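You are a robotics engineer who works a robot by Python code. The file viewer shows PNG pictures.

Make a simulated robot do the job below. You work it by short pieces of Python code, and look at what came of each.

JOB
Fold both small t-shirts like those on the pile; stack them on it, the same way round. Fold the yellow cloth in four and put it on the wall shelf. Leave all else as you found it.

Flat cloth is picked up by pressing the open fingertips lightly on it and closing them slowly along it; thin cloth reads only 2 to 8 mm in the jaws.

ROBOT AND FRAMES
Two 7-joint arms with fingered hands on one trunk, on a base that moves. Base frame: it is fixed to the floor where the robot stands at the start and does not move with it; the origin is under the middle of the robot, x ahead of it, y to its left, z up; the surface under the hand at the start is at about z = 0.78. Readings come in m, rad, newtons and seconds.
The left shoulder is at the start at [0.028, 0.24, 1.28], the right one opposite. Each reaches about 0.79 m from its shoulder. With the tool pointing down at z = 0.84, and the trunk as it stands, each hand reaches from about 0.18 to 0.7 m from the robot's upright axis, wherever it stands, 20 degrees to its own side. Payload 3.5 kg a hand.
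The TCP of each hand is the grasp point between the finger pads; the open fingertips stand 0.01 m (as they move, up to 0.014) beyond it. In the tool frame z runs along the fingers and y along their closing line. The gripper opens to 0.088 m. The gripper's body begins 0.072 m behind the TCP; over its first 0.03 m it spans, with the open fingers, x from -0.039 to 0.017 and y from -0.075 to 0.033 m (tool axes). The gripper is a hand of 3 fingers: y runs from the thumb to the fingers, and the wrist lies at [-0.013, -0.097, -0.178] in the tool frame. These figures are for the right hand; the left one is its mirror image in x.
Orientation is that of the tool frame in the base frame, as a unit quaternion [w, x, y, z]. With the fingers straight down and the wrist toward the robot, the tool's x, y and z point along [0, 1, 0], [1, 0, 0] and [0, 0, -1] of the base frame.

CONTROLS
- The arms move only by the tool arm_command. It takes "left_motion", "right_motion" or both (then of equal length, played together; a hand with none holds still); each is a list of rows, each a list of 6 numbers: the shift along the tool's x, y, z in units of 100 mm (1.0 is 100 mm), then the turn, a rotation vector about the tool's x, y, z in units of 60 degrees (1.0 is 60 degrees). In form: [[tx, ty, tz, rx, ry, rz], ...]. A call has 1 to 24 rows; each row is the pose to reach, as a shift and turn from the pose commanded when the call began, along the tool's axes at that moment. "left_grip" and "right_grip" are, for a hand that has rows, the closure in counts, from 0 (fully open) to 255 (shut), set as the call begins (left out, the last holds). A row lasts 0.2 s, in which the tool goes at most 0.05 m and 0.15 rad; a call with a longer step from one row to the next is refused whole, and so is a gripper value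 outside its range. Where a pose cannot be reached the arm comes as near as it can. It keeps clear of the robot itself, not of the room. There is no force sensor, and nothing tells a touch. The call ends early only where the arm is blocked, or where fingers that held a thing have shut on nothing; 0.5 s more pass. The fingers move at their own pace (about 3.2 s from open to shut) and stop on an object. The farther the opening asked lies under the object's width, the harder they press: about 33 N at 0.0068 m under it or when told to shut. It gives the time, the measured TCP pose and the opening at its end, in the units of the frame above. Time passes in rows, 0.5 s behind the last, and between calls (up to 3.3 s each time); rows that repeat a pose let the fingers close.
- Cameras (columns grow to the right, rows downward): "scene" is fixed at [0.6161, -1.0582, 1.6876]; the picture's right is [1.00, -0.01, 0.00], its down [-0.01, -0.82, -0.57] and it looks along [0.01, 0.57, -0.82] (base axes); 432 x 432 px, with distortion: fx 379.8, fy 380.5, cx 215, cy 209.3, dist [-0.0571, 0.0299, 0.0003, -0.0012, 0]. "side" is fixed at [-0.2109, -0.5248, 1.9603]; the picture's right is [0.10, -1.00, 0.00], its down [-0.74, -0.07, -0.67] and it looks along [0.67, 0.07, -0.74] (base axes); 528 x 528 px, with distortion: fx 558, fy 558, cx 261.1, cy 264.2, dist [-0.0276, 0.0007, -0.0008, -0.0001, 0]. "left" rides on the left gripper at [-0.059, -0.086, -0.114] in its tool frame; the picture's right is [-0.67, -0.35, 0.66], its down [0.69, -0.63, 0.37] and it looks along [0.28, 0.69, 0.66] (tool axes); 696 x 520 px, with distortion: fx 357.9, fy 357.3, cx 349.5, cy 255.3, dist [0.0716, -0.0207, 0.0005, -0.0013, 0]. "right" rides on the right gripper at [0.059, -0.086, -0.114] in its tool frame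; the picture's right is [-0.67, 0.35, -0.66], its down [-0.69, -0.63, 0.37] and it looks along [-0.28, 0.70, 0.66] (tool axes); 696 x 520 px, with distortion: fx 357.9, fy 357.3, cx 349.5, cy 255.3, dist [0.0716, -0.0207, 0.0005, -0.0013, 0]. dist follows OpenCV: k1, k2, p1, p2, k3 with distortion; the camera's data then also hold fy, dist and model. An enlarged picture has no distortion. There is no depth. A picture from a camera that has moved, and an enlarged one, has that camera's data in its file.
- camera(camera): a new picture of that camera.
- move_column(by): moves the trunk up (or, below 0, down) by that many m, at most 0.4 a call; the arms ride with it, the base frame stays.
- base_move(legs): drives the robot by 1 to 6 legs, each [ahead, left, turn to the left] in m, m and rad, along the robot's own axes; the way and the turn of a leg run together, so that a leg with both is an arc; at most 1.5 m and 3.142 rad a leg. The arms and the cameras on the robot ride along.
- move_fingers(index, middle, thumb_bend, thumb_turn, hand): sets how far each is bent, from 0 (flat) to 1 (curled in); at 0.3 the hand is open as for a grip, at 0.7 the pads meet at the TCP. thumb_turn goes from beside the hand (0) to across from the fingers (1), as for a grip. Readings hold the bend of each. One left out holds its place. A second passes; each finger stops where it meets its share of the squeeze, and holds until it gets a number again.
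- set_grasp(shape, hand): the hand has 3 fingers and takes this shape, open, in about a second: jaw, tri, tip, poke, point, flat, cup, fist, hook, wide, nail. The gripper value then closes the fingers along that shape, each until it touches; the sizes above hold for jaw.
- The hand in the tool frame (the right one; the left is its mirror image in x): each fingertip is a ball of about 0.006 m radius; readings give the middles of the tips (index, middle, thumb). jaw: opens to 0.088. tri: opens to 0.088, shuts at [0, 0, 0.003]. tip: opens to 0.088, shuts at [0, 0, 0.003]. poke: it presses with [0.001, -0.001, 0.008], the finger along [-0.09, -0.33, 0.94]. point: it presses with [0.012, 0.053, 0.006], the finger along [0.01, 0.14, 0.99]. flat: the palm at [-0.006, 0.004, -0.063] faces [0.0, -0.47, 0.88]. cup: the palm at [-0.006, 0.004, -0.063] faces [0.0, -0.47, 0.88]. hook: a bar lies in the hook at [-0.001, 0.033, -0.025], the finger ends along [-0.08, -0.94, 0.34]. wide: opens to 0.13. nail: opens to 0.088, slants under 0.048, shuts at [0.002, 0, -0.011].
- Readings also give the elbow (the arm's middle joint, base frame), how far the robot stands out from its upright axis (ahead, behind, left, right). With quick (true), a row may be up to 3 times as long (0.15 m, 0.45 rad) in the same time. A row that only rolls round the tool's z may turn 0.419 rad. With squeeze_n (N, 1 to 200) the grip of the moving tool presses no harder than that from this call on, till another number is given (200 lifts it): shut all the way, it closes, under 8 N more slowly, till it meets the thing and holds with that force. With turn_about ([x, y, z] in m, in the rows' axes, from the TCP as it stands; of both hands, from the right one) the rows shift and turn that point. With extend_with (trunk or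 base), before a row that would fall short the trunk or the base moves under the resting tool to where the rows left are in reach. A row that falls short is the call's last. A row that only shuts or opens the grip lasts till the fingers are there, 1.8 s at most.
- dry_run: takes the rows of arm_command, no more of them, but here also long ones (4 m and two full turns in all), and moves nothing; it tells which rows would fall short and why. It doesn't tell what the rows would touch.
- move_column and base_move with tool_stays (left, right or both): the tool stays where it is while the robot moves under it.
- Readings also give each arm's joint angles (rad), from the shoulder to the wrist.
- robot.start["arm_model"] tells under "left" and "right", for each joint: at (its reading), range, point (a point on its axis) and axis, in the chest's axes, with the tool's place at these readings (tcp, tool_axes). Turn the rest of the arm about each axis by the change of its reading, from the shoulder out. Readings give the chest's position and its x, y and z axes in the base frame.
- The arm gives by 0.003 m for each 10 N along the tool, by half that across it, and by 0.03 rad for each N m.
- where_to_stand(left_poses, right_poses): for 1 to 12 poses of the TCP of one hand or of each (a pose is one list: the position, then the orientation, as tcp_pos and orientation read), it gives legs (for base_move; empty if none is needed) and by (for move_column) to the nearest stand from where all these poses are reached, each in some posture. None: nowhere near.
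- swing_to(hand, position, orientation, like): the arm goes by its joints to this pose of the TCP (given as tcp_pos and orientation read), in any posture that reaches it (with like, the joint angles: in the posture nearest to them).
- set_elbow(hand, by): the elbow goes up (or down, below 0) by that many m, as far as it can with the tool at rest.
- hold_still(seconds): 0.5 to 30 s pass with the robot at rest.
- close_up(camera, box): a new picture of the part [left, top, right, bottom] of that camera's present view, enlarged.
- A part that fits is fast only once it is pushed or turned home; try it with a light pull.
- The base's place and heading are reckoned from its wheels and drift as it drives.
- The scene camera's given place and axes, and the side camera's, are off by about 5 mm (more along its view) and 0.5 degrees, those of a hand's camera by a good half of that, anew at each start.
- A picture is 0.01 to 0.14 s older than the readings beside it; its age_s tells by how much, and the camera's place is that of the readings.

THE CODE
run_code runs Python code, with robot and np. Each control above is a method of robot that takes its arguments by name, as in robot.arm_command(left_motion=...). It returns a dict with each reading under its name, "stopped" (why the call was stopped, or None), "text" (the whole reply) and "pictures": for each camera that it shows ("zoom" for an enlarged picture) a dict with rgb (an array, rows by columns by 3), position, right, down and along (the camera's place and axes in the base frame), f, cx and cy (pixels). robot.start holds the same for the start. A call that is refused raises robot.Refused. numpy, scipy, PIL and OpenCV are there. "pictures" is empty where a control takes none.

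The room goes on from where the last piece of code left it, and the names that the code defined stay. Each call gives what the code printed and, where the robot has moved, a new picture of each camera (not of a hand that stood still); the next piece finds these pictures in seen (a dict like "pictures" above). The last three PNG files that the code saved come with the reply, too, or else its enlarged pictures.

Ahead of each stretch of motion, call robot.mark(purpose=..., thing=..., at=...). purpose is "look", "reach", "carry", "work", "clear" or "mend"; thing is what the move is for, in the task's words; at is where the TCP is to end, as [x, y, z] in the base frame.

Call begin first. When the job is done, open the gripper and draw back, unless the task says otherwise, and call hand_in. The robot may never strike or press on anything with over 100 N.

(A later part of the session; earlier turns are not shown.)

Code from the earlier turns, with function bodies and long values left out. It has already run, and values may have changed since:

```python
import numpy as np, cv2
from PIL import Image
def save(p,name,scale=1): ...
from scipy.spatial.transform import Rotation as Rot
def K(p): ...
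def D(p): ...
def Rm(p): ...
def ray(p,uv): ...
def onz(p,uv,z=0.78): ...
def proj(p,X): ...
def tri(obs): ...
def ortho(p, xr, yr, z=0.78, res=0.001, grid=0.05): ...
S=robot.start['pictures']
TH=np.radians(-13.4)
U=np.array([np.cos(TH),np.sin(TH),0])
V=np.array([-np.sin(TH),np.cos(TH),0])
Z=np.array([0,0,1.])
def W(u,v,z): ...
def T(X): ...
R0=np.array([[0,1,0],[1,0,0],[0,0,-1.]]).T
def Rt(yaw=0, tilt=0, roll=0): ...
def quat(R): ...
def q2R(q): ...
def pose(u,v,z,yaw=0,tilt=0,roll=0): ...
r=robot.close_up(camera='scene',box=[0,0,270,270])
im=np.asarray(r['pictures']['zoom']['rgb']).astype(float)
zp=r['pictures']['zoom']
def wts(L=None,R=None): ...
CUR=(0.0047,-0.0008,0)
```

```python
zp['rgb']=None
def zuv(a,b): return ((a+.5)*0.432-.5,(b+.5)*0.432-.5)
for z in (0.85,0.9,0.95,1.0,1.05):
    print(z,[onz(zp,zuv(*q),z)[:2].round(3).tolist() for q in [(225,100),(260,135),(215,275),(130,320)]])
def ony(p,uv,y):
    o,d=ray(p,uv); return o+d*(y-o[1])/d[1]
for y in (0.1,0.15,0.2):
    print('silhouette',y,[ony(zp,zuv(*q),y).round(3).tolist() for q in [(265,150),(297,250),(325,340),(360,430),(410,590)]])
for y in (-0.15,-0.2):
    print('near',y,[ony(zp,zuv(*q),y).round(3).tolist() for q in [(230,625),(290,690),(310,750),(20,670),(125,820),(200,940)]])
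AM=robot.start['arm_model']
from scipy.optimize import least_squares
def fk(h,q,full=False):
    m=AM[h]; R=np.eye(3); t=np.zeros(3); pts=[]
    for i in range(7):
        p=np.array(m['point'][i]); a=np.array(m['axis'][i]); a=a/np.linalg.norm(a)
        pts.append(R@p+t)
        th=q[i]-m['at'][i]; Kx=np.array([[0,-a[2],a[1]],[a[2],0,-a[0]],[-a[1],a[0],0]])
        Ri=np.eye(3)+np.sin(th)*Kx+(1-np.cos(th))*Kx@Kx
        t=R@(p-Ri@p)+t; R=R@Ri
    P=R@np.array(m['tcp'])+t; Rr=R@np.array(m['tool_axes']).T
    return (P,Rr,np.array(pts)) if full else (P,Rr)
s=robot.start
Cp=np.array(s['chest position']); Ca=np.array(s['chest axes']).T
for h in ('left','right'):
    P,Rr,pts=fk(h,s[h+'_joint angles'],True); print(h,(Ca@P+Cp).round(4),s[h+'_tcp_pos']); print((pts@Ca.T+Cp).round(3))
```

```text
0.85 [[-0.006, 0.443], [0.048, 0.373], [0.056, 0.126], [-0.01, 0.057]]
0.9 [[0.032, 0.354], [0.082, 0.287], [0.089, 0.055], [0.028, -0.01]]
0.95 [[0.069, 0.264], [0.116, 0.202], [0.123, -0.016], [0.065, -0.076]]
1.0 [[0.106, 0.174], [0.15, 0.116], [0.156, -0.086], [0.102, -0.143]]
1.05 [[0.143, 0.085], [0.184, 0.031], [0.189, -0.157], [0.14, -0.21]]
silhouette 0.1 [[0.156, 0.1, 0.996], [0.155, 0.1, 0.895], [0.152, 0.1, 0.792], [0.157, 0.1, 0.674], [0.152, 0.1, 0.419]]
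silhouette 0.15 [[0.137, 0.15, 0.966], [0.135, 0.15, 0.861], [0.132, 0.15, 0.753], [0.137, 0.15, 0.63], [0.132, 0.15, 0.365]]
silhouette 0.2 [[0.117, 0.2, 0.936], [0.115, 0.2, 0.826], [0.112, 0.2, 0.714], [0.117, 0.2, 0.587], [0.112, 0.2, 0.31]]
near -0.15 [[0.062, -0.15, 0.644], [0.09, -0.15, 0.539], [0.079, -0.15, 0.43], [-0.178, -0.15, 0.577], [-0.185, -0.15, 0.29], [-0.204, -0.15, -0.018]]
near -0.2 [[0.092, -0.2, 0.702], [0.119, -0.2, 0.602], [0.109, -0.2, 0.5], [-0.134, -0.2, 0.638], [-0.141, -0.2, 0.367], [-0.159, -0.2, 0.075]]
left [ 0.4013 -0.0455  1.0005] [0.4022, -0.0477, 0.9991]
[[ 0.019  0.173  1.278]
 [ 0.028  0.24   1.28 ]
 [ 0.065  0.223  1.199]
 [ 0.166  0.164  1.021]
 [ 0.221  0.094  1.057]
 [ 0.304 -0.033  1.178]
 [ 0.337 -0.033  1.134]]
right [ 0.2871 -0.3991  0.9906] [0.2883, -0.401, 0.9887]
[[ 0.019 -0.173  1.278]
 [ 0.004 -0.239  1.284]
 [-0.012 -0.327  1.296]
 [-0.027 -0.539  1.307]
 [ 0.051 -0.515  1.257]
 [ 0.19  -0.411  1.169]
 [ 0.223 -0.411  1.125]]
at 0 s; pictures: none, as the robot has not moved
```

```python
CAMT={}
for h in ('left','right'):
    Rr=q2R(s[h+'_orientation']); p=S[h]
    CAMT[h]=(Rr.T@(p['position']-np.array(s[h+'_tcp_pos'])), Rm(p)@Rr)
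def handcam(h,P,R):
    p=dict(S[h]); p['position']=P+R@CAMT[h][0]; M=CAMT[h][1]@R.T; p['right'],p['down'],p['along']=M; return p
pts=[(-0.21,-0.525,0.1),(-0.21,-0.525,0.4),(-0.21,-0.525,0.8),(-0.25,-0.62,0.4),(0,-0.55,0.35)]
def vis(p):
    out=[]
    for X in pts:
        Xc=Rm(p)@(np.array(X)-p['position'])
        out.append(tuple((Xc[:2]/Xc[2]*358+[349,255]).round().astype(int).tolist()) if Xc[2]>0.05 else None)
    return out
for yaw,tilt in [(-31,0),(-60,0),(-90,0),(-31,-30),(-60,-30),(60,-40)]:
    print('R',yaw,tilt,vis(handcam('right',W(0.36,-0.36,0.95),Rt(yaw,tilt))))
for yaw,tilt in [(-45,0),(-75,0),(-90,0),(-110,0),(-90,20)]:
    p=handcam('left',W(0.42,-0.1,0.95),Rt(yaw,tilt)); print('L',yaw,tilt,p['position'].round(2),vis(p))
def ik(h,P,R,q0,Cp,Ca,w=0.01):
    Pc=Ca.T@(P-Cp); Rc=Ca.T@R; lo,hi=np.array(AM[h]['range']).T; q0=np.clip(q0,lo+1e-3,hi-1e-3)
    def f(q):
        p,r=fk(h,q); return np.r_[p-Pc,0.2*Rot.from_matrix(r@Rc.T).as_rotvec(),w*(q-q0)]
    o=least_squares(f,q0,bounds=(lo,hi)); q=o.x
    q0=q; w=0.0005; o=least_squares(f,q,bounds=(lo,hi)); q=o.x
    p,r,pts=fk(h,q,True); return q,np.linalg.norm(o.fun[:6]),pts@Ca.T+Cp
qr=np.array(s['right_joint angles'])
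for sg in ([1,1,1,1,1,1,1],[1,1,-1,1,-1,1,-1],[1,1,1,1,-1,1,-1],[1,1,1,1,1,1,-1]):
    P,Rr,pp=fk('left',qr*np.array(sg),True); print(sg,P.round(3),pp[3].round(3),Rr[:,1].round(2),Rr[:,2].round(2))
print(fk('right',qr)[0])
```

```text
R -31 0 [(127, 700), (188, 811), (487, 1360), (262, 781), (181, 582)]
R -60 0 [(236, 563), (314, 597), (553, 704), (355, 558), (243, 487)]
R -90 0 [(277, 445), (348, 442), (530, 436), (368, 404), (260, 400)]
R -31 -30 [(258, 441), (282, 515), (379, 805), (329, 520), (287, 395)]
R -60 -30 [(333, 389), (381, 436), (546, 596), (420, 422), (337, 346)]
R 60 -40 [(48, 260), (-54, 287), (-719, 460), (-81, 348), (114, 292)]
L -45 0 [ 0.29 -0.15  1.06] [(1086, 177), (1338, -5), None, (1322, -97), (885, 127)]
L -75 0 [ 0.32 -0.11  1.06] [(753, 126), (770, 11), (829, -382), (731, -19), (637, 128)]
L -90 0 [ 0.35 -0.1   1.06] [(646, 136), (629, 46), (583, -206), (594, 28), (555, 149)]
L -110 0 [ 0.38 -0.09  1.06] [(542, 167), (504, 100), (413, -61), (473, 93), (475, 189)]
L -90 20 [ 0.36 -0.06  1.03] [(794, 228), (750, 127), (657, -85), (702, 112), (663, 234)]
[1, 1, 1, 1, 1, 1, 1] [ 0.316  0.401 -0.279] [-0.008  0.541  0.027] [ 1.   -0.    0.03] [ 0.03  0.   -1.  ]
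[1, 1, -1, 1, -1, 1, -1] [ 0.314  0.378 -0.257] [-0.018  0.54   0.017] [ 0.28  0.37 -0.88] [ 0.9  -0.43  0.1 ]
[1, 1, 1, 1, -1, 1, -1] [ 0.41   0.374 -0.07 ] [-0.008  0.541  0.027] [ 0.68  0.42 -0.6 ] [ 0.72 -0.51  0.47]
[1, 1, 1, 1, 1, 1, -1] [ 0.352  0.441 -0.25 ] [-0.008  0.541  0.027] [-0.13 -0.47 -0.87] [ 0.88  0.35 -0.32]
[ 0.31572447 -0.39721626 -0.27732091]
at 0 s; pictures: none, as the robot has not moved
```

```python
for yaw in (-90,-45,0):
    q,e,pp=ik('left',W(0.42,-0.06,0.96),Rt(yaw),qr,Cp,Ca); print(yaw,q.round(2),round(e,4),'elbow',pp[3].round(3),'wrist',pp[5].round(3))
    q,e,pp=ik('left',W(0.42,-0.06,0.96),Rt(yaw),np.array(s['left_joint angles']),Cp,Ca); print('  cur',q.round(2),round(e,4),'elbow',pp[3].round(3),'wrist',pp[5].round(3))
rng=np.random.default_rng(0)
lo,hi=np.array(AM['left']['range']).T
sols=[]
for i in range(40):
    q,e,pp=ik('left',W(0.47,-0.08,0.79),Rt(-30),rng.uniform(lo,hi),Cp-[0,0,0.12],Ca)
    if e<1e-3: sols.append(np.r_[q,pp[3]])
for x in sorted(sols,key=lambda a:a[-1]): print(x.round(2))
```

```text
-90 [ 0.87 -0.11 -0.64  1.19  1.47 -1.68 -0.34] 0.0 elbow [0.25  0.155 1.089] wrist [ 0.429 -0.064  1.138]
  cur [ 0.77 -0.28 -0.39  1.18  1.29 -1.88 -0.39] 0.0 elbow [0.217 0.119 1.075] wrist [ 0.429 -0.064  1.138]
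-45 [ 0.75 -0.04 -0.83  1.51  0.92 -1.53  0.58] 0.0 elbow [0.23  0.181 1.061] wrist [ 0.355 -0.066  1.138]
  cur [ 0.7  -0.09 -0.77  1.51  0.88 -1.57  0.53] 0.0 elbow [0.216 0.17  1.052] wrist [ 0.355 -0.066  1.138]
0 [ 0.53 -0.35 -0.74  1.47  0.27 -1.85  1.26] 0.0 elbow [0.155 0.105 1.04 ] wrist [ 0.303 -0.121  1.138]
  cur [ 0.68 -0.22 -0.87  1.47  0.49 -1.91  1.48] 0.0 elbow [0.196 0.131 1.052] wrist [ 0.303 -0.121  1.138]
[ 0.63 -0.4  -0.48  1.11  0.35 -1.32  0.41  0.18  0.09  0.94]
[ 0.63 -0.4  -0.48  1.11  0.35 -1.32  0.41  0.18  0.09  0.94]
[ 0.63 -0.4  -0.48  1.11  0.35 -1.32  0.41  0.18  0.09  0.94]
[ 0.63 -0.4  -0.48  1.11  0.35 -1.32  0.41  0.18  0.09  0.94]
[ 0.63 -0.4  -0.48  1.11  2.75  1.32  2.81  0.18  0.09  0.94]
[ 0.88 -0.14 -0.92  1.13  0.7  -1.25  0.78  0.24  0.14  0.97]
[ 0.95 -0.09 -1.04  1.13  0.77 -1.21  0.87  0.26  0.15  0.98]
[ 1.01 -0.06 -1.12  1.13  0.82 -1.17  0.93  0.27  0.15  0.99]
[ 1.02 -0.05 -1.14  1.13  0.83 -1.16  0.95  0.27  0.15  1.  ]
[ 1.04 -0.04 -1.17  1.13  0.85 -1.15  0.96  0.27  0.16  1.  ]
[ 1.16  0.   -1.34  1.14  0.94 -1.05  1.07  0.29  0.16  1.03]
[ 1.21  0.01 -1.4   1.14  0.96 -1.02  1.11  0.3   0.16  1.04]
[ 1.3   0.02 -1.53  1.14 -2.62  0.94 -2.45  0.31  0.15  1.06]
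[ 1.48  0.01 -1.77  1.14  1.11 -0.77  1.33  0.32  0.13  1.1 ]
[ 1.65 -0.05 -2.01  1.13 -2.27  0.58 -1.96  0.31  0.11  1.14]
[ 1.78 -0.13 -2.19  1.13 -2.16  0.43 -1.74  0.3   0.08  1.17]
[ 1.85 -0.18 -2.31  1.12  1.19 -0.33  1.72  0.29  0.07  1.18]
[ 1.9  -0.23 -2.39  1.12 -2.12  0.26 -1.45  0.28  0.05  1.18]
[ 1.97 -0.31 -2.52  1.12  0.97 -0.15  2.12  0.27  0.03  1.19]
[ 1.99 -0.34 -2.57  1.11  0.82 -0.12  2.32  0.26  0.03  1.19]
[ 1.99 -0.34 -2.57  1.11 -2.39  0.12 -0.88  0.26  0.03  1.19]
at 0 s; pictures: none, as the robot has not moved
```

```python
from scipy.spatial.transform import Slerp
LAST=dict(robot.start); CMD={}
def meas(h,r=None):
    r=r or LAST; return np.array(r[h+'_tcp_pos'],float),q2R(r[h+'_orientation'])
def sync(*hs):
    for h in hs or ('left','right'): CMD[h]=meas(h)
sync()
def ypr(R):
    e=Rot.from_matrix(R@R0.T).as_euler('ZYX',degrees=True); return np.array([e[0]-np.degrees(TH),-e[1],e[2]])
def show(r=None,full=False):
    r=r or LAST
    print('t',r.get('t'),'stopped:',r.get('stopped'))
    for h in ('left','right'):
        P,R=meas(h,r); print(' ',h,'uvz',T(P).round(4),'ypr',ypr(R).round(1),'w',r[h+'_width'],'cmd-meas',(T(CMD[h][0])-T(P)).round(4),'elbow',T(r[h+'_elbow']).round(2),'q',np.round(r[h+'_joint angles'],2).tolist())
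        if full: print('    tips',r[h+'_fingertips'],r[h+'_bend'])
    x,y,hd=r['robot x, y, heading']; print('  base',T([x,y,0])[:2].round(3),round(np.degrees(hd-TH),1),'chest',T(r['chest position']).round(3),'out',r['stands out'],'trunk',r['trunk travel left (down, up)'])
def upd(r):
    for k,v in r.items(): LAST[k]=v
    return r
def wp(u,v,z,yaw=0,tilt=0,roll=0): return (W(u,v,z),Rt(yaw,tilt,roll))
def seglen(a,b,ds,da): return max(np.linalg.norm(a[0]-b[0])/ds,Rot.from_matrix(a[1].T@b[1]).magnitude()/da)
def plan(L=None,R=None,ds=0.035,da=0.12,n=None,ease=True,start=None):
    start=start or CMD
    ws={h:[start[h]]+list(w) for h,w in (('left',L),('right',R)) if w}
    m=len(next(iter(ws.values()))); assert all(len(w)==m for w in ws.values())
    sl=np.array([max(1e-3,max(seglen(w[i],w[i+1],ds,da) for w in ws.values())) for i in range(m-1)])
    cum=np.r_[0,np.cumsum(sl)]
    N=n or max(1,int(np.ceil(cum[-1]+(1 if ease and cum[-1]>2 else 0))))
    if ease and N>3:
        wgt=np.ones(N); wgt[0]=0.6; wgt[-1]=0.45
    else: wgt=np.ones(N)
    ts=np.cumsum(wgt)/wgt.sum()*cum[-1]; ts[-1]=cum[-1]
    out={}
    for h,w in ws.items():
        Ps=np.array([a[0] for a in w]); sp=Slerp(cum,Rot.from_matrix([a[1] for a in w]))
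        out[h]=[(np.array([np.interp(t,cum,Ps[:,k]) for k in range(3)]),sp(min(t,cum[-1])).as_matrix()) for t in ts]
    return out
def torows(h,poses,start=None):
    P0,Rr=(start or CMD)[h]
    return [[float(x) for x in np.r_[Rr.T@(P-P0)/0.1,Rot.from_matrix(Rr.T@R).as_rotvec()/np.radians(60)]] for P,R in poses]
def play(pl,gl=None,gr=None,quiet=False,**kw):
    N=len(next(iter(pl.values()))); k=int(np.ceil(N/24)); per=int(np.ceil(N/k))
    for i in range(0,N,per):
        a={h+'_motion':torows(h,p[i:i+per]) for h,p in pl.items()}
        if i==0:
            if gl is not None: a['left_grip']=int(gl)
            if gr is not None: a['right_grip']=int(gr)
        r=upd(robot.arm_command(**a,**kw))
        for h,p in pl.items(): CMD[h]=p[i:i+per][-1]
        if r['stopped']:
            print('STOPPED',r['text']); show(); sync(*pl.keys()); return r
    if not quiet: show()
    return r
def go(L=None,R=None,gl=None,gr=None,ds=0.035,da=0.12,n=None,ease=True,quiet=False,**kw):
    return play(plan(L,R,ds,da,n,ease),gl,gr,quiet,**kw)
def dry(L=None,R=None,n=20):
    pl=plan(L,R,n=n); r=robot.dry_run(**{h+'_motion':torows(h,p) for h,p in pl.items()}); return r['text']
def mark(purpose,thing,u,v,z): robot.mark(purpose=purpose,thing=thing,at=[float(a) for a in W(u,v,z)])
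print(dry(L=[wp(0.42,-0.05,0.98,-97)]))
mark('look','camera stand beside the table',0.42,-0.05,0.98)
r=go(L=[wp(0.42,-0.05,0.98,-97)],gl=110,da=0.13)
print(r['text'])
```

```text
every row is in reach
left fingertips at the last pose, as now bent (base frame): [[0.374, -0.189, 0.98], [0.387, -0.195, 0.979], [0.413, -0.098, 0.981]]
t 4.2 stopped: None
  left uvz [ 0.4189 -0.049   0.9817] ypr [-97.2   0.1   0. ] w 0.0497 cmd-meas [ 0.0011 -0.001  -0.0017] elbow [0.24 0.26 1.14] q [1.09, 0.1, -0.94, 1.22, 1.82, -1.49, -0.42]
  right uvz [ 0.3735 -0.3233  0.9884] ypr [13.4 -0.1  0.1] w 0.0878 cmd-meas [-0.0001  0.0001  0.0003] elbow [ 0.1  -0.53  1.31] q [-0.82, 1.61, 0.26, 2.35, 0.82, -0.76, 1.25]
  base [0.005 0.   ] 13.4 chest [-0.018 -0.007  1.278] out [0.5, 0.23, 0.3, 0.6] trunk [-0.353, 0.102]
t: 4.2
left_tcp_pos: [0.3961, -0.1447, 0.9817]
left_orientation: [0.001, 0.984, -0.179, 0.0]
left_width: 0.0497
left_shape: jaw
left_bend: [0.48, 0.47, 0.47, 1.0]
left_fingertips: [[-0.0049, 0.0318, 0.003], [0.0097, 0.0305, 0.0036], [-0.0001, -0.0321, 0.0026]]
left_joint angles: [1.087, 0.096, -0.942, 1.216, 1.822, -1.487, -0.419]
left_elbow: [0.297, 0.192, 1.141]
right_tcp_pos: [0.2884, -0.4011, 0.9884]
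right_orientation: [-0.001, 0.707, 0.707, 0.0]
right_width: 0.0878
right_shape: jaw
right_bend: [0.3, 0.3, 0.3, 0.97]
right_fingertips: [[0.0046, 0.0487, 0.0017], [-0.0092, 0.0502, 0.0031], [-0.0002, -0.0498, 0.0006]]
right_joint angles: [-0.819, 1.611, 0.257, 2.353, 0.82, -0.759, 1.255]
right_elbow: [-0.027, -0.539, 1.307]
left joints allow a turn about the tool's z of: [0.698, -2.094]
trunk travel left (down, up): [-0.353, 0.102]
robot x, y, heading: [0.0047, -0.0008, -0.0]
stands out: [0.5, 0.23, 0.3, 0.6]
chest position: [-0.0195, -0.0026, 1.2784]
chest axes: [[0.9995, 0.0, -0.0303], [0.0, 1.0, 0.002], [0.0303, -0.002, 0.9995]]
at 4 s; pictures: scene, left, side
```

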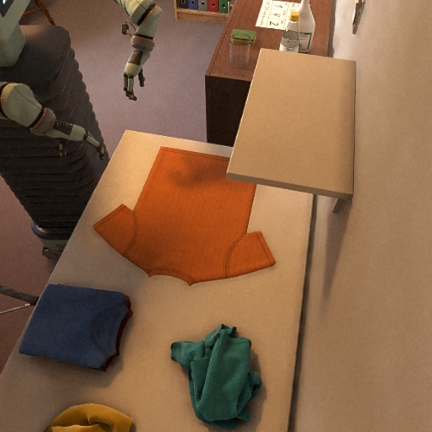

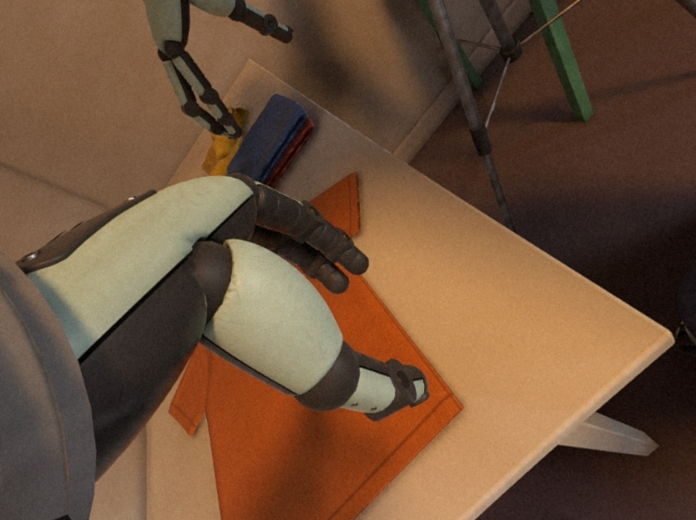

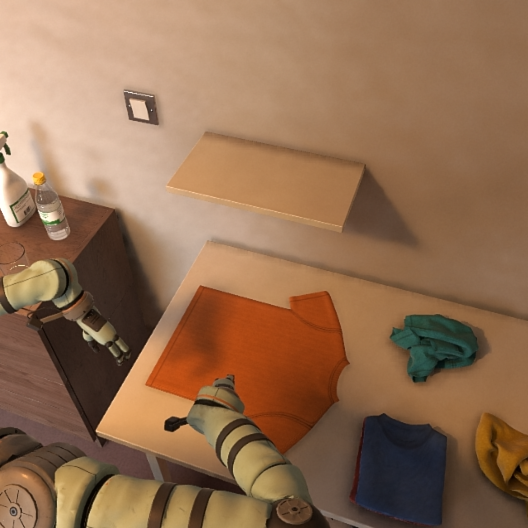

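```python
L1=dict(seen['left'])
r=robot.close_up(camera='left',box=[400,0,696,240]); zl=r['pictures']['zoom']; im=np.asarray(zl['rgb']).astype(float); Image.fromarray((255*(im/255)**0.6).astype(np.uint8)).resize((1392,1040),Image.LANCZOS).save('z1.png')
r=robot.close_up(camera='left',box=[180,50,340,200]); im=np.asarray(r['pictures']['zoom']['rgb']).astype(float); Image.fromarray((255*(im/255)**0.7).astype(np.uint8)).save('z2.png')
print('table far corner',T(onz(L1,(249,60),0.772)),'near corner',T(onz(L1,(674,335),0.772)),'leg foot',T(onz(L1,(650,447),0)))
X,e=tri([(L1,(481,142)),(S['scene'],(36,301))]); print('clamp',X,T(X),e)
for z in (0.35,0.4,0.45): print(z,'hub',onz(L1,(509,56),z),T(onz(L1,(509,56),z)))
print('stool foot',T(onz(L1,(586,120),0)),T(onz(L1,(476,85),0)),'wall',T(onz(L1,(412,160),0)),T(onz(L1,(520,20),0)))
X,e=tri([(L1,(463,409)),(S['scene'],(160.3,146.7)),(S['side'],(145.2,384.2)),(S['right'],(84,85))]); print('hem near',T(X),e)
X,e=tri([(L1,(674,335)),(S['scene'],(125.7,130)),(S['side'],(96.2,430.7))]); print('corner',T(X),e)
X,e=tri([(L1,(357,172)),(S['scene'],(93.3,226.3)),(S['right'],(234,456))]); print('near sleeve top',T(X),e)
X,e=tri([(S['left'],(473,50)),(S['side'],(200.5,285.8)),(S['right'],(304,66))]); print('hem far',T(X),e)
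X,e=tri([(S['left'],(638,238)),(S['right'],(84,85)),(L1,(463,409))]); print('hem near hands only',T(X),e)
```

```text
table far corner [ 0.3243907  -1.24538174  0.772     ] near corner [ 0.32524885 -0.01526995  0.772     ] leg foot [ 0.4386327  -0.04037758  0.        ]
clamp [ 0.01347368 -0.58260131  0.45409946] [ 0.14812351 -0.56361801  0.45409946] [0.0030486247765293935, 0.0030486247765295323]
0.35 hub [-0.29574651 -0.73979451  0.35      ] [-0.11624925 -0.78819288  0.35      ]
0.4 hub [-0.25109719 -0.69315858  0.4       ] [-0.08362324 -0.7324792   0.4       ]
0.45 hub [-0.20644786 -0.64652266  0.45      ] [-0.05099723 -0.67676551  0.45      ]
stool foot [-0.18829947 -0.70701189  0.        ] [-0.20335373 -1.22384483  0.        ] wall [ 0.18589035 -1.24219003  0.        ] [-0.49376219 -1.26459614  0.        ]
hem near [ 0.47423943 -0.07013189  0.77906324] [0.003183966031127225, 0.0028809799157113966, 0.0027949333862258077, 0.006100889809658448]
corner [ 0.32989725 -0.01646775  0.77020947] [0.004949910087912909, 0.0028117070619647308, 0.0031046622616185417]
near sleeve top [ 0.37854173 -0.40658448  0.77758186] [0.005856298391223103, 0.00403630186633566, 0.0032751671739573007]
hem far [ 0.7911775  -0.07817284  0.79349223] [0.002263742161969293, 0.004148300635515132, 0.0028080457178102577]
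hem near hands only [ 0.47118578 -0.0706131   0.78848995] [0.003829333768411006, 0.0015367800821027185, 0.00457778298149686]
at 4 s; pictures: z1.png, z2.png
```

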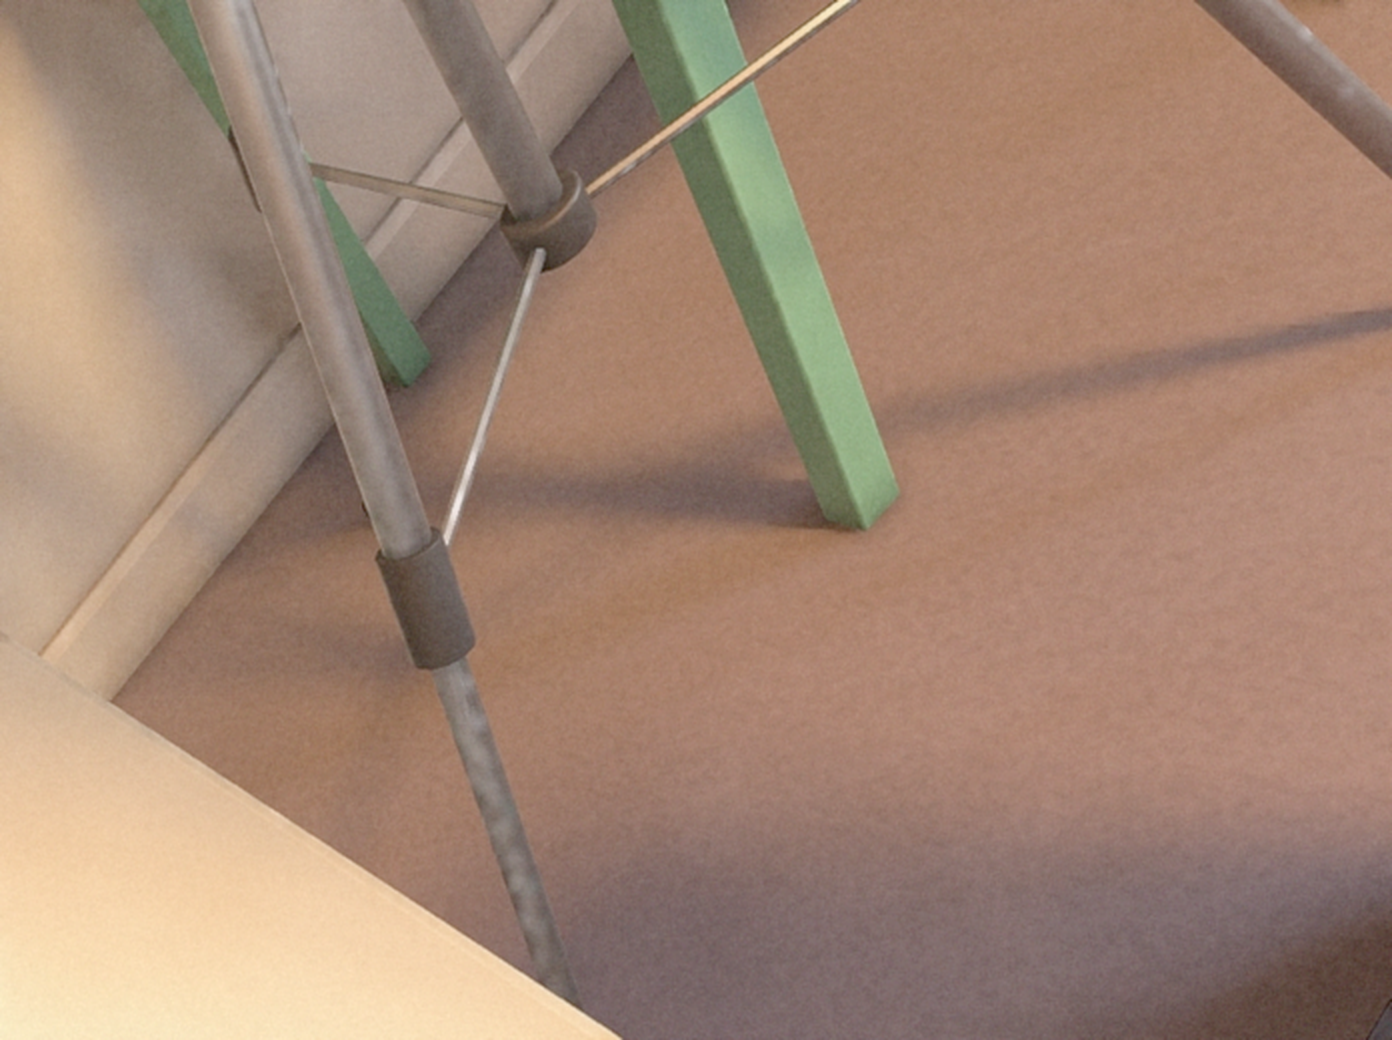

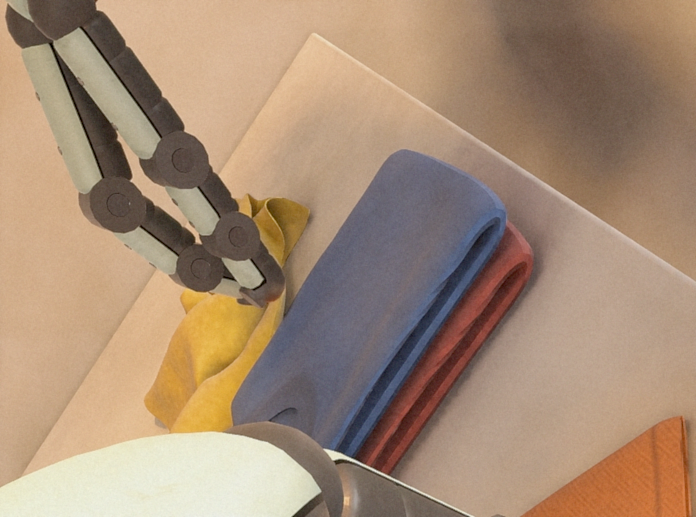

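```python
POLE=W(-0.045,-0.675,0)
def chest_at(u,v,yaw,dz=0):
    Rz=Rot.from_euler('z',TH+np.radians(yaw)).as_matrix()
    c0=np.array(s['chest position'])-np.array([0.0047,-0.0008,0])
    return Rz@c0+W(u,v,dz), Rz@np.array(s['chest axes']).T
def family(h,w,C,n=30):
    sols=[]
    for i in range(n):
        q,e,pp=ik(h,w[0],w[1],rng.uniform(lo,hi),*C)
        if e<1e-3: sols.append(np.r_[q,T(pp[3]),min((q-lo).min(),(hi-q).min())])
    return sorted(sols,key=lambda a:a[-2])
def follow(h,ws,C,q0,n=6):
    q=np.array(q0)
    for w in ws:
        q,e,pp=ik(h,w[0],w[1],q,*C,w=0.02); print('  ',h,T(w[0]).round(2),ypr(w[1]).round(0),'q',q.round(2),'err %.3f'%e,'elbow',T(pp[3]).round(2),'margin %.2f'%min((q-lo).min(),(hi-q).min()))
    return q
np.set_printoptions(suppress=True,linewidth=200)
C=chest_at(0.02,-0.17,0)
for x in family('right',wp(0.37,-0.33,0.99,0),C,16): print(x.round(2))
follow('right',[wp(0.37,-0.33,0.99,13),wp(0.40,-0.385,0.785,0),wp(0.30,-0.385,0.9,0),wp(0.42,-0.385,0.93,0),wp(0.58,-0.385,0.8,0)],C,LAST['right_joint angles'])
follow('left',[wp(0.42,-0.05,0.98,-97),wp(0.48,-0.095,0.785,0),wp(0.36,-0.095,0.84,0),wp(0.42,-0.095,0.86,0),wp(0.50,-0.095,0.8,0)],C,LAST['left_joint angles'])
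```

```text
[-0.01 -0.21 -0.18  2.38  0.45 -2.13  0.7   0.05 -0.34  0.98  0.13]
[-0.04 -0.4  -0.11  2.38  0.31 -2.03  0.46  0.05 -0.29  1.    0.  ]
[-0.04 -0.4  -0.11  2.38  2.09  2.03  2.24  0.05 -0.29  1.    0.  ]
[ 0.19  0.41 -0.46  2.39  2.43  2.24  3.    0.11 -0.52  1.    0.  ]
[ 0.48  0.82 -0.79  2.41  1.03 -2.07  1.87  0.18 -0.6   1.09  0.1 ]
[ 1.26  1.08 -1.65  2.43  0.98 -1.64  2.34  0.27 -0.61  1.27  0.09]
[ 1.67  0.98 -2.1   2.42  0.88 -1.43  2.59  0.31 -0.56  1.35  0.09]
[ 1.86  0.85 -2.31  2.41  0.81 -1.31  2.75  0.32 -0.52  1.39  0.1 ]
   right [ 0.37 -0.33  0.99] [13. -0.  0.] q [ 0.32  0.75 -0.59  2.4   1.01 -1.9   1.41] err 0.000 elbow [ 0.14 -0.6   1.07] margin 0.11
   right [ 0.4  -0.38  0.78] [ 0. -0.  0.] q [ 0.18  0.7  -0.8   1.79  0.35 -1.14  1.34] err 0.000 elbow [ 0.1  -0.59  1.04] margin 0.72
   right [ 0.3  -0.39  0.9 ] [ 0. -0.  0.] q [-0.07  0.86 -0.66  2.41  0.5  -1.59  1.48] err 0.000 elbow [ 0.03 -0.63  1.07] margin 0.10
   right [ 0.42 -0.39  0.93] [ 0. -0.  0.] q [ 0.27  0.79 -0.58  2.15  0.8  -1.64  1.39] err 0.000 elbow [ 0.13 -0.61  1.07] margin 0.37
   right [ 0.58 -0.38  0.8 ] [ 0. -0.  0.] q [ 0.64  0.49 -0.77  1.09  0.61 -0.91  0.97] err 0.000 elbow [ 0.24 -0.51  1.07] margin 0.89
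   left [ 0.42 -0.05  0.98] [-97.  -0.   0.] q [ 0.72  0.79 -0.73  1.77  1.98 -1.53 -0.42] err 0.000 elbow [0.24 0.25 1.13] margin 0.74
   left [ 0.48 -0.1   0.78] [ 0. -0.  0.] q [ 0.36  0.16 -0.66  1.38  0.21 -1.24  1.18] err 0.000 elbow [0.16 0.09 1.  ] margin 0.56
   left [ 0.36 -0.09  0.84] [ 0. -0.  0.] q [ 0.01  0.18 -0.7   1.94  0.17 -1.58  1.21] err 0.000 elbow [0.05 0.11 0.98] margin 0.57
   left [ 0.42 -0.1   0.86] [ 0. -0.  0.] q [ 0.17  0.14 -0.6   1.83  0.28 -1.62  1.16] err 0.000 elbow [0.1  0.09 0.98] margin 0.54
   left [ 0.5 -0.1  0.8] [ 0. -0.  0.] q [ 0.41  0.14 -0.61  1.35  0.24 -1.26  1.13] err 0.000 elbow [0.17 0.09 1.01] margin 0.54
at 4 s; pictures: none, as the robot has not moved
```

```python
def base_to(u,v,yaw,**kw):
    x,y,h=LAST['robot x, y, heading']; P=W(u,v,0); t=TH+np.radians(yaw)-h
    d=np.array([[np.cos(h),np.sin(h)],[-np.sin(h),np.cos(h)]])@(P[:2]-[x,y])
    if abs(t)>1e-6:
        s_=np.sin(t)/t;c_=(1-np.cos(t))/t; d=np.linalg.solve(np.array([[s_,-c_],[c_,s_]]),d)
    r=upd(robot.base_move(legs=[[float(d[0]),float(d[1]),float(t)]],**kw)); sync(); show()
    if r['stopped']: print(r['text'])
    return r
mark('reach','orange t-shirt',0.41,-0.385,0.79)
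r=upd(robot.set_elbow(hand='right',by=-0.27)); sync(); show()
print(r['text'][:300])
```

```text
t 5.8 stopped: None
  left uvz [ 0.4191 -0.0483  0.9816] ypr [-97.2   0.1   0. ] w 0.0497 cmd-meas [0. 0. 0.] elbow [0.25 0.26 1.14] q [1.09, 0.09, -0.94, 1.22, 1.82, -1.49, -0.42]
  right uvz [ 0.3736 -0.3224  0.989 ] ypr [13.6  0.   0.2] w 0.0878 cmd-meas [0. 0. 0.] elbow [ 0.03 -0.41  1.04] q [-0.34, 0.55, 0.46, 2.38, 1.31, -1.77, 0.59]
  base [0.005 0.   ] 13.4 chest [-0.018 -0.006  1.278] out [0.5, 0.23, 0.3, 0.48] trunk [-0.353, 0.102]
t: 5.8
left_tcp_pos: [0.3965, -0.1441, 0.9816]
left_orientation: [0.001, 0.984, -0.179, 0.0]
left_width: 0.0497
left_shape: jaw
left_bend: [0.48, 0.47, 0.47, 1.0]
left_fingertips: [[-0.0049, 0.0318, 0.003], [0.0097, 0.0305, 0.0036], [-0.0001, -0.0321, 0.0026]]
left_joint angles: [1.089, 0.094, -0.94
at 6 s; pictures: scene, side
```

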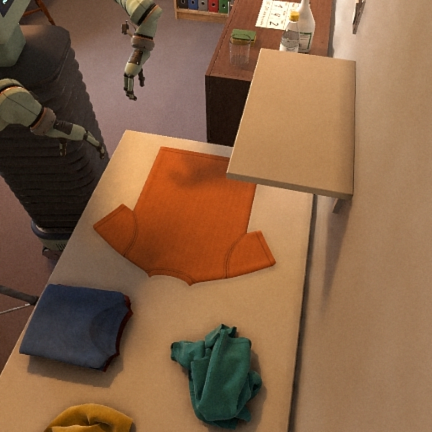

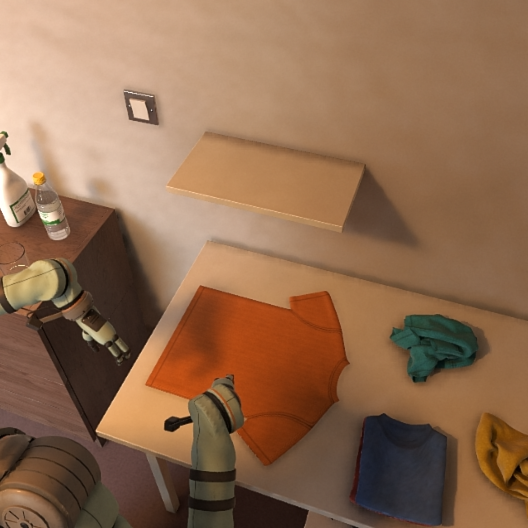

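```python
r=base_to(0.015,-0.15,0,tool_stays='both')
```

```text
t 9.5 stopped: None
  left uvz [ 0.42   -0.0499  0.9818] ypr [-97.7   0.2   0.2] w 0.0497 cmd-meas [0. 0. 0.] elbow [0.25 0.26 1.13] q [0.76, 0.77, -0.77, 1.76, 1.96, -1.49, -0.4]
  right uvz [ 0.3713 -0.3232  0.9888] ypr [12.6 -0.1 -0.1] w 0.0878 cmd-meas [0. 0. 0.] elbow [ 0.08 -0.48  0.99] q [0.12, 0.32, -0.27, 2.37, 0.95, -2.1, 1.0]
  base [ 0.011 -0.145] -0.6 chest [-0.009 -0.147  1.278] out [0.49, 0.26, 0.48, 0.39] trunk [-0.353, 0.101]
at 10 s; pictures: scene, side
```

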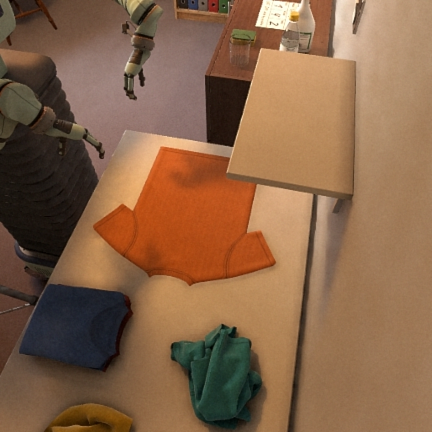

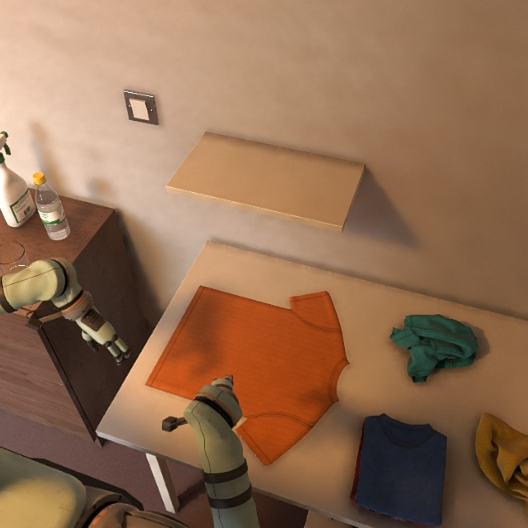

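```python
L=[wp(0.465,-0.085,0.86,-25),wp(0.48,-0.095,0.815,0)]; R=[wp(0.395,-0.37,0.87,0),wp(0.402,-0.383,0.815,-5)]
print(dry(L,R))
r=go(L,R,gl=135,gr=135,da=0.13); show(full=True)
```

```text
every row is in reach
left fingertips at the last pose, as now bent (base frame): [[0.473, -0.217, 0.812], [0.477, -0.203, 0.812], [0.413, -0.198, 0.812]]
right fingertips at the last pose, as now bent (base frame): [[0.349, -0.476, 0.814], [0.346, -0.49, 0.813], [0.254, -0.45, 0.815]]
t 13.7 stopped: None
  left uvz [ 0.4804 -0.0963  0.8157] ypr [-0.1 -0.   0.2] w 0.0407 cmd-meas [-0.0004  0.0013 -0.0007] elbow [0.18 0.12 1.01] q [0.44, 0.19, -0.74, 1.44, 0.31, -1.39, 1.31]
  right uvz [ 0.4012 -0.3836  0.8169] ypr [-5.2 -0.1  0.3] w 0.0403 cmd-meas [ 0.0008  0.0006 -0.0019] elbow [ 0.03 -0.49  0.99] q [-0.03, 0.37, -0.33, 1.87, 0.38, -1.3, 0.9]
  base [ 0.012 -0.145] -0.6 chest [-0.01  -0.148  1.279] out [0.52, 0.26, 0.34, 0.41] trunk [-0.353, 0.101]
t 13.7 stopped: None
  left uvz [ 0.4804 -0.0963  0.8157] ypr [-0.1 -0.   0.2] w 0.0407 cmd-meas [-0.0004  0.0013 -0.0007] elbow [0.18 0.12 1.01] q [0.44, 0.19, -0.74, 1.44, 0.31, -1.39, 1.31]
    tips [[-0.0052, 0.0265, 0.004], [0.0091, 0.0273, 0.0033], [0.0008, -0.0266, 0.0025]] [0.51, 0.51, 0.51, 1.0]
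  right uvz [ 0.4012 -0.3836  0.8169] ypr [-5.2 -0.1  0.3] w 0.0403 cmd-meas [ 0.0008  0.0006 -0.0019] elbow [ 0.03 -0.49  0.99] q [-0.03, 0.37, -0.33, 1.87, 0.38, -1.3, 0.9]
    tips [[0.0043, 0.0257, 0.0044], [-0.0098, 0.0267, 0.0032], [-0.0004, -0.0274, 0.0034]] [0.51, 0.51, 0.52, 1.0]
  base [ 0.012 -0.145] -0.6 chest [-0.01  -0.148  1.279] out [0.52, 0.26, 0.34, 0.41] trunk [-0.353, 0.101]
at 14 s; pictures: scene, right, left, side
```

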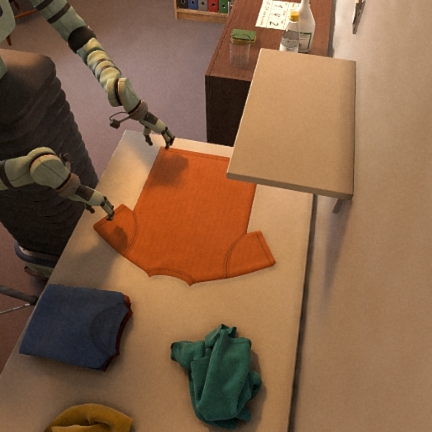

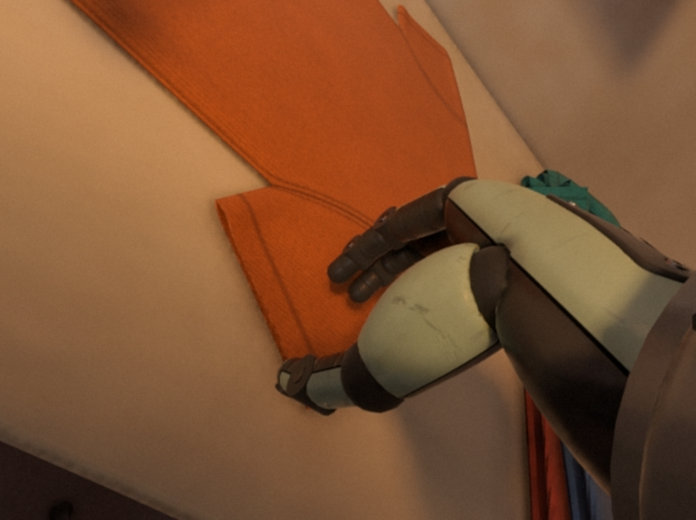

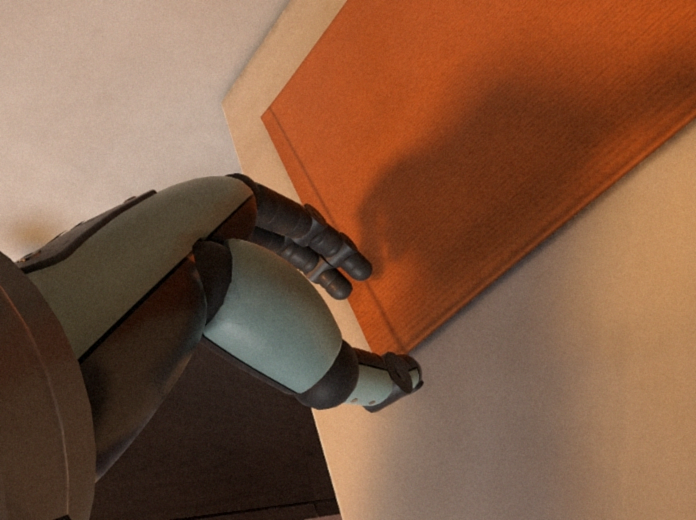

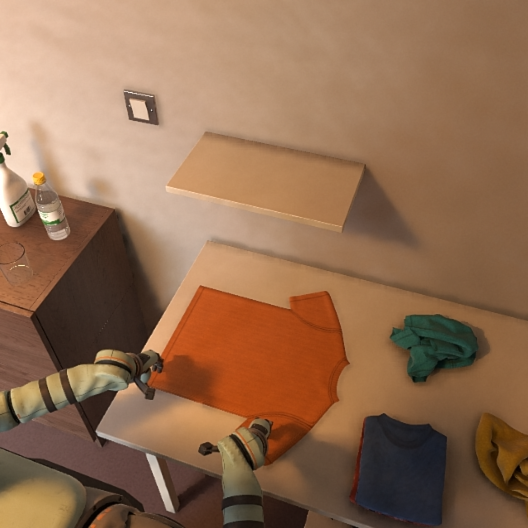

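```python
for a,b in [((217,198),(223,326)),((271,185),(259,317))]:
    X,e=tri([(seen['right'],a),(S['right'],b)]); print(T(X).round(4),np.round(e,4))
X,e=tri([(seen['left'],(261,117)),(S['left'],(473,50))]); print(T(X).round(4),np.round(e,4))
def orthoT(p,ur,vr,z=0.778,res=0.001,grid=0.05,gam=0.8,marks=()):
    q=dict(p); Mx=np.array([U,V,Z]); q['position']=Mx@p['position']
    for k in ('right','down','along'): q[k]=Mx@p[k]
    q['rgb']=(255*(np.asarray(p['rgb'])/255.)**gam).astype(np.uint8)
    im=ortho(q,ur,vr,z,res,grid)
    for m in marks: cv2.circle(im,(int(round((vr[1]-m[1])/res)),int(round((ur[1]-m[0])/res))),3,(0,255,0),-1)
    return im
def tips(h,r=None):
    r=r or LAST; P,R=meas(h,r); return np.array([T(P+R@np.array(t)) for t in r[h+'_fingertips']])
a=orthoT(seen['left'],(0.40,0.60),(-0.22,-0.02),res=0.0004,grid=0.02*2.5,marks=tips('left'))
b=orthoT(seen['right'],(0.33,0.53),(-0.48,-0.28),res=0.0004,grid=0.05,marks=tips('right'))
Image.fromarray(np.hstack([a[:500,:500],b[:500,:500]])).save('o1.png')
```

```text
[ 0.4358 -0.3144  0.787 ] [0.0025 0.0025]
[ 0.473  -0.3303  0.781 ] [0.0025 0.0025]
[ 0.8115 -0.0791  0.782 ] [0.0002 0.0002]
at 14 s; pictures: o1.png
```

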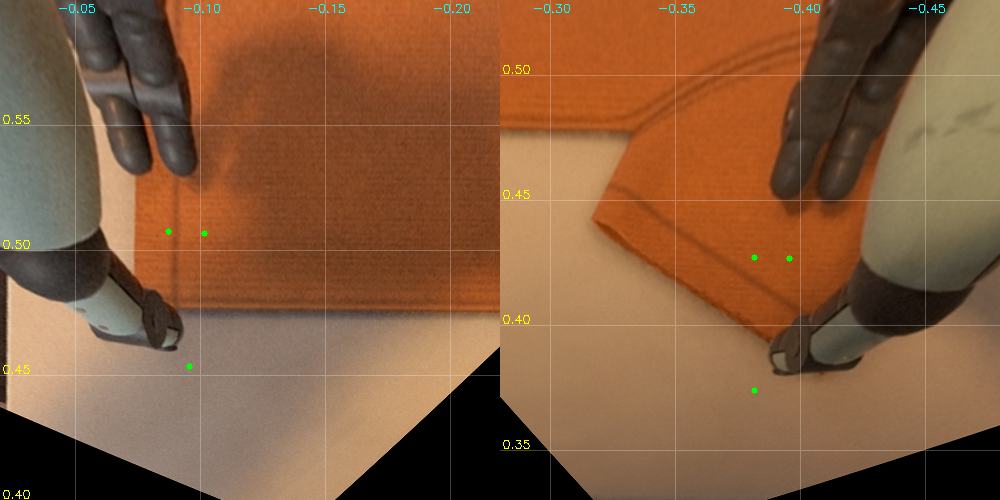

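```python
def brief():
    print(' | '.join('%s z %.4f d %.4f w %.4f tips %s'%(h[0],LAST[h+'_tcp_pos'][2],LAST[h+'_tcp_pos'][2]-CMD[h][0][2],LAST[h+'_width'],np.array(LAST[h+'_fingertips'])[:,1:].round(4).tolist()) for h in ('left','right')))
go([wp(0.486,-0.097,0.793,0)],[wp(0.409,-0.386,0.793,-15)],n=4,quiet=True); brief()
d0={h:LAST[h+'_tcp_pos'][2]-CMD[h][0][2] for h in CMD}
z=0.793
for i in range(4):
    z-=0.003
    go([wp(0.486,-0.097,z,0)],[wp(0.409,-0.386,z,-15)],n=1,quiet=True); brief()
    if min(LAST[h+'_tcp_pos'][2]-CMD[h][0][2]-d0[h] for h in CMD)>0.0012 or max(LAST[h+'_tcp_pos'][2]-CMD[h][0][2]-d0[h] for h in CMD)>0.003: break
```

```text
l z 0.7933 d 0.0003 w 0.0407 tips [[0.0265, 0.004], [0.0273, 0.0033], [-0.0266, 0.0025]] | r z 0.7944 d 0.0014 w 0.0403 tips [[0.0257, 0.0044], [0.0267, 0.0032], [-0.0274, 0.0034]]
l z 0.7917 d 0.0017 w 0.0407 tips [[0.0265, 0.004], [0.0273, 0.0033], [-0.0266, 0.0025]] | r z 0.7922 d 0.0022 w 0.0403 tips [[0.0257, 0.0044], [0.0267, 0.0032], [-0.0274, 0.0034]]
l z 0.7909 d 0.0039 w 0.0418 tips [[0.0269, 0.0032], [0.0273, 0.0033], [-0.0266, 0.0025]] | r z 0.7910 d 0.0040 w 0.0407 tips [[0.0257, 0.0044], [0.0267, 0.0032], [-0.0274, 0.0034]]
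at 16 s; pictures: scene, right, left, side
```

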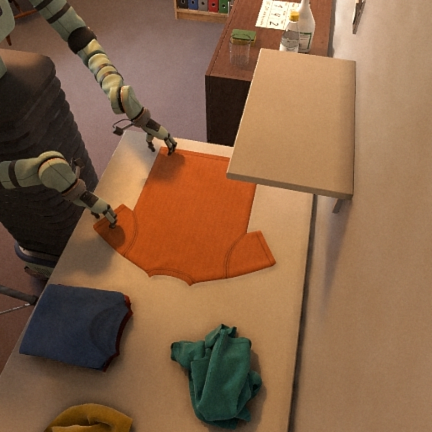

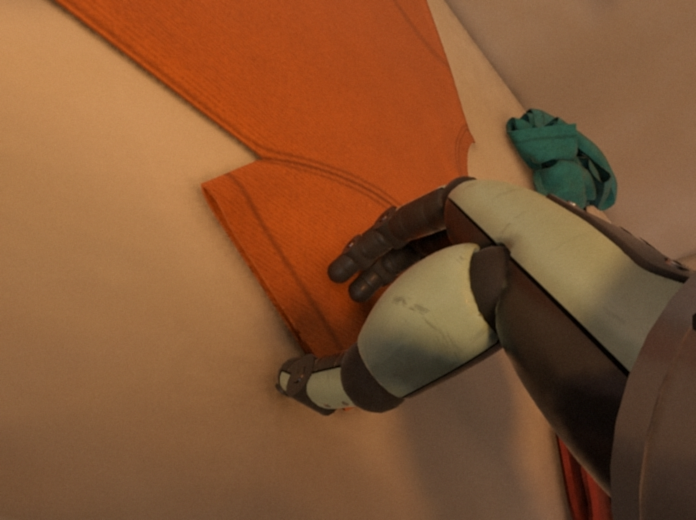

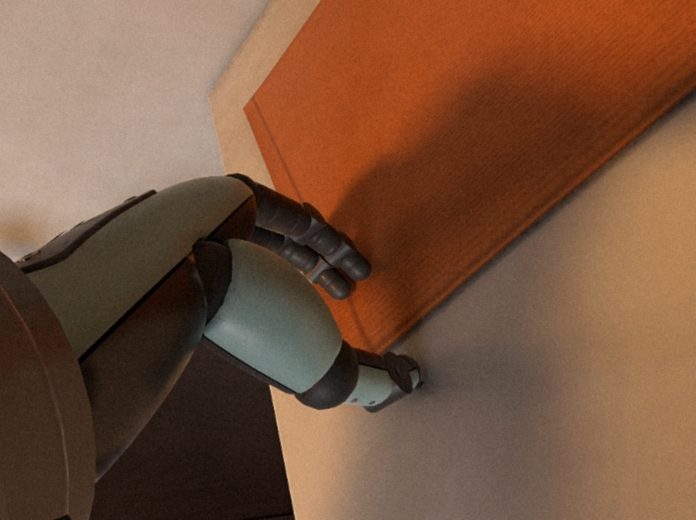

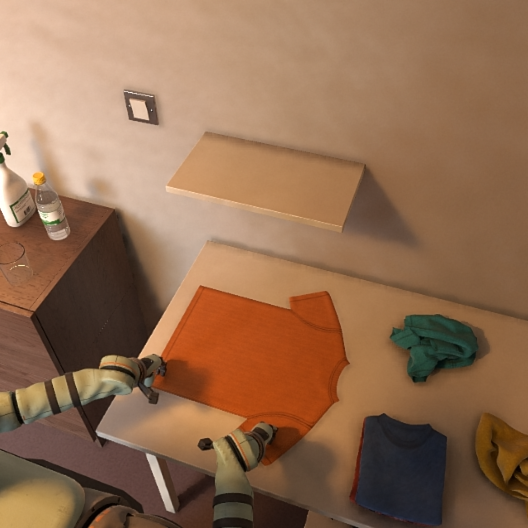

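```python
go([wp(0.486,-0.097,0.7882,0)],[wp(0.409,-0.386,0.7882,-15)],gl=255,gr=255,n=8,quiet=True); brief(); show()
def zoomtips(h,name,box=None,gam=0.7):
    box=box or ([230,220,450,420] if h=='right' else [246,220,466,420])
    r=robot.close_up(camera=h,box=box); im=np.asarray(r['pictures']['zoom']['rgb']).astype(float); im=(255*(im/255)**gam).astype(np.uint8)
    if name: Image.fromarray(im).save(name)
    return im
Image.fromarray(np.hstack([zoomtips('left',None),zoomtips('right',None)])).save('z1.png')
```

```text
l z 0.7916 d 0.0034 w 0.0000 tips [[0.0079, 0.0032], [0.0023, 0.0028], [-0.003, 0.0032]] | r z 0.7917 d 0.0035 w 0.0000 tips [[0.004, 0.0038], [0.0033, 0.0032], [-0.0059, 0.0024]]
t 20.4 stopped: None
  left uvz [ 0.4862 -0.0986  0.7916] ypr [-0.1  0.2  0. ] w 0.0 cmd-meas [-0.0002  0.0016 -0.0034] elbow [0.18 0.11 1.01] q [0.46, 0.18, -0.76, 1.32, 0.26, -1.27, 1.31]
  right uvz [ 0.4076 -0.3866  0.7917] ypr [-14.9   0.1   0.1] w 0.0 cmd-meas [ 0.0014  0.0006 -0.0035] elbow [ 0.04 -0.46  0.98] q [-0.02, 0.26, -0.3, 1.75, 0.21, -1.28, 1.03]
  base [ 0.012 -0.145] -0.6 chest [-0.011 -0.147  1.279] out [0.51, 0.26, 0.34, 0.38] trunk [-0.353, 0.101]
at 20 s; pictures: scene, right, left, side, z1.png
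```

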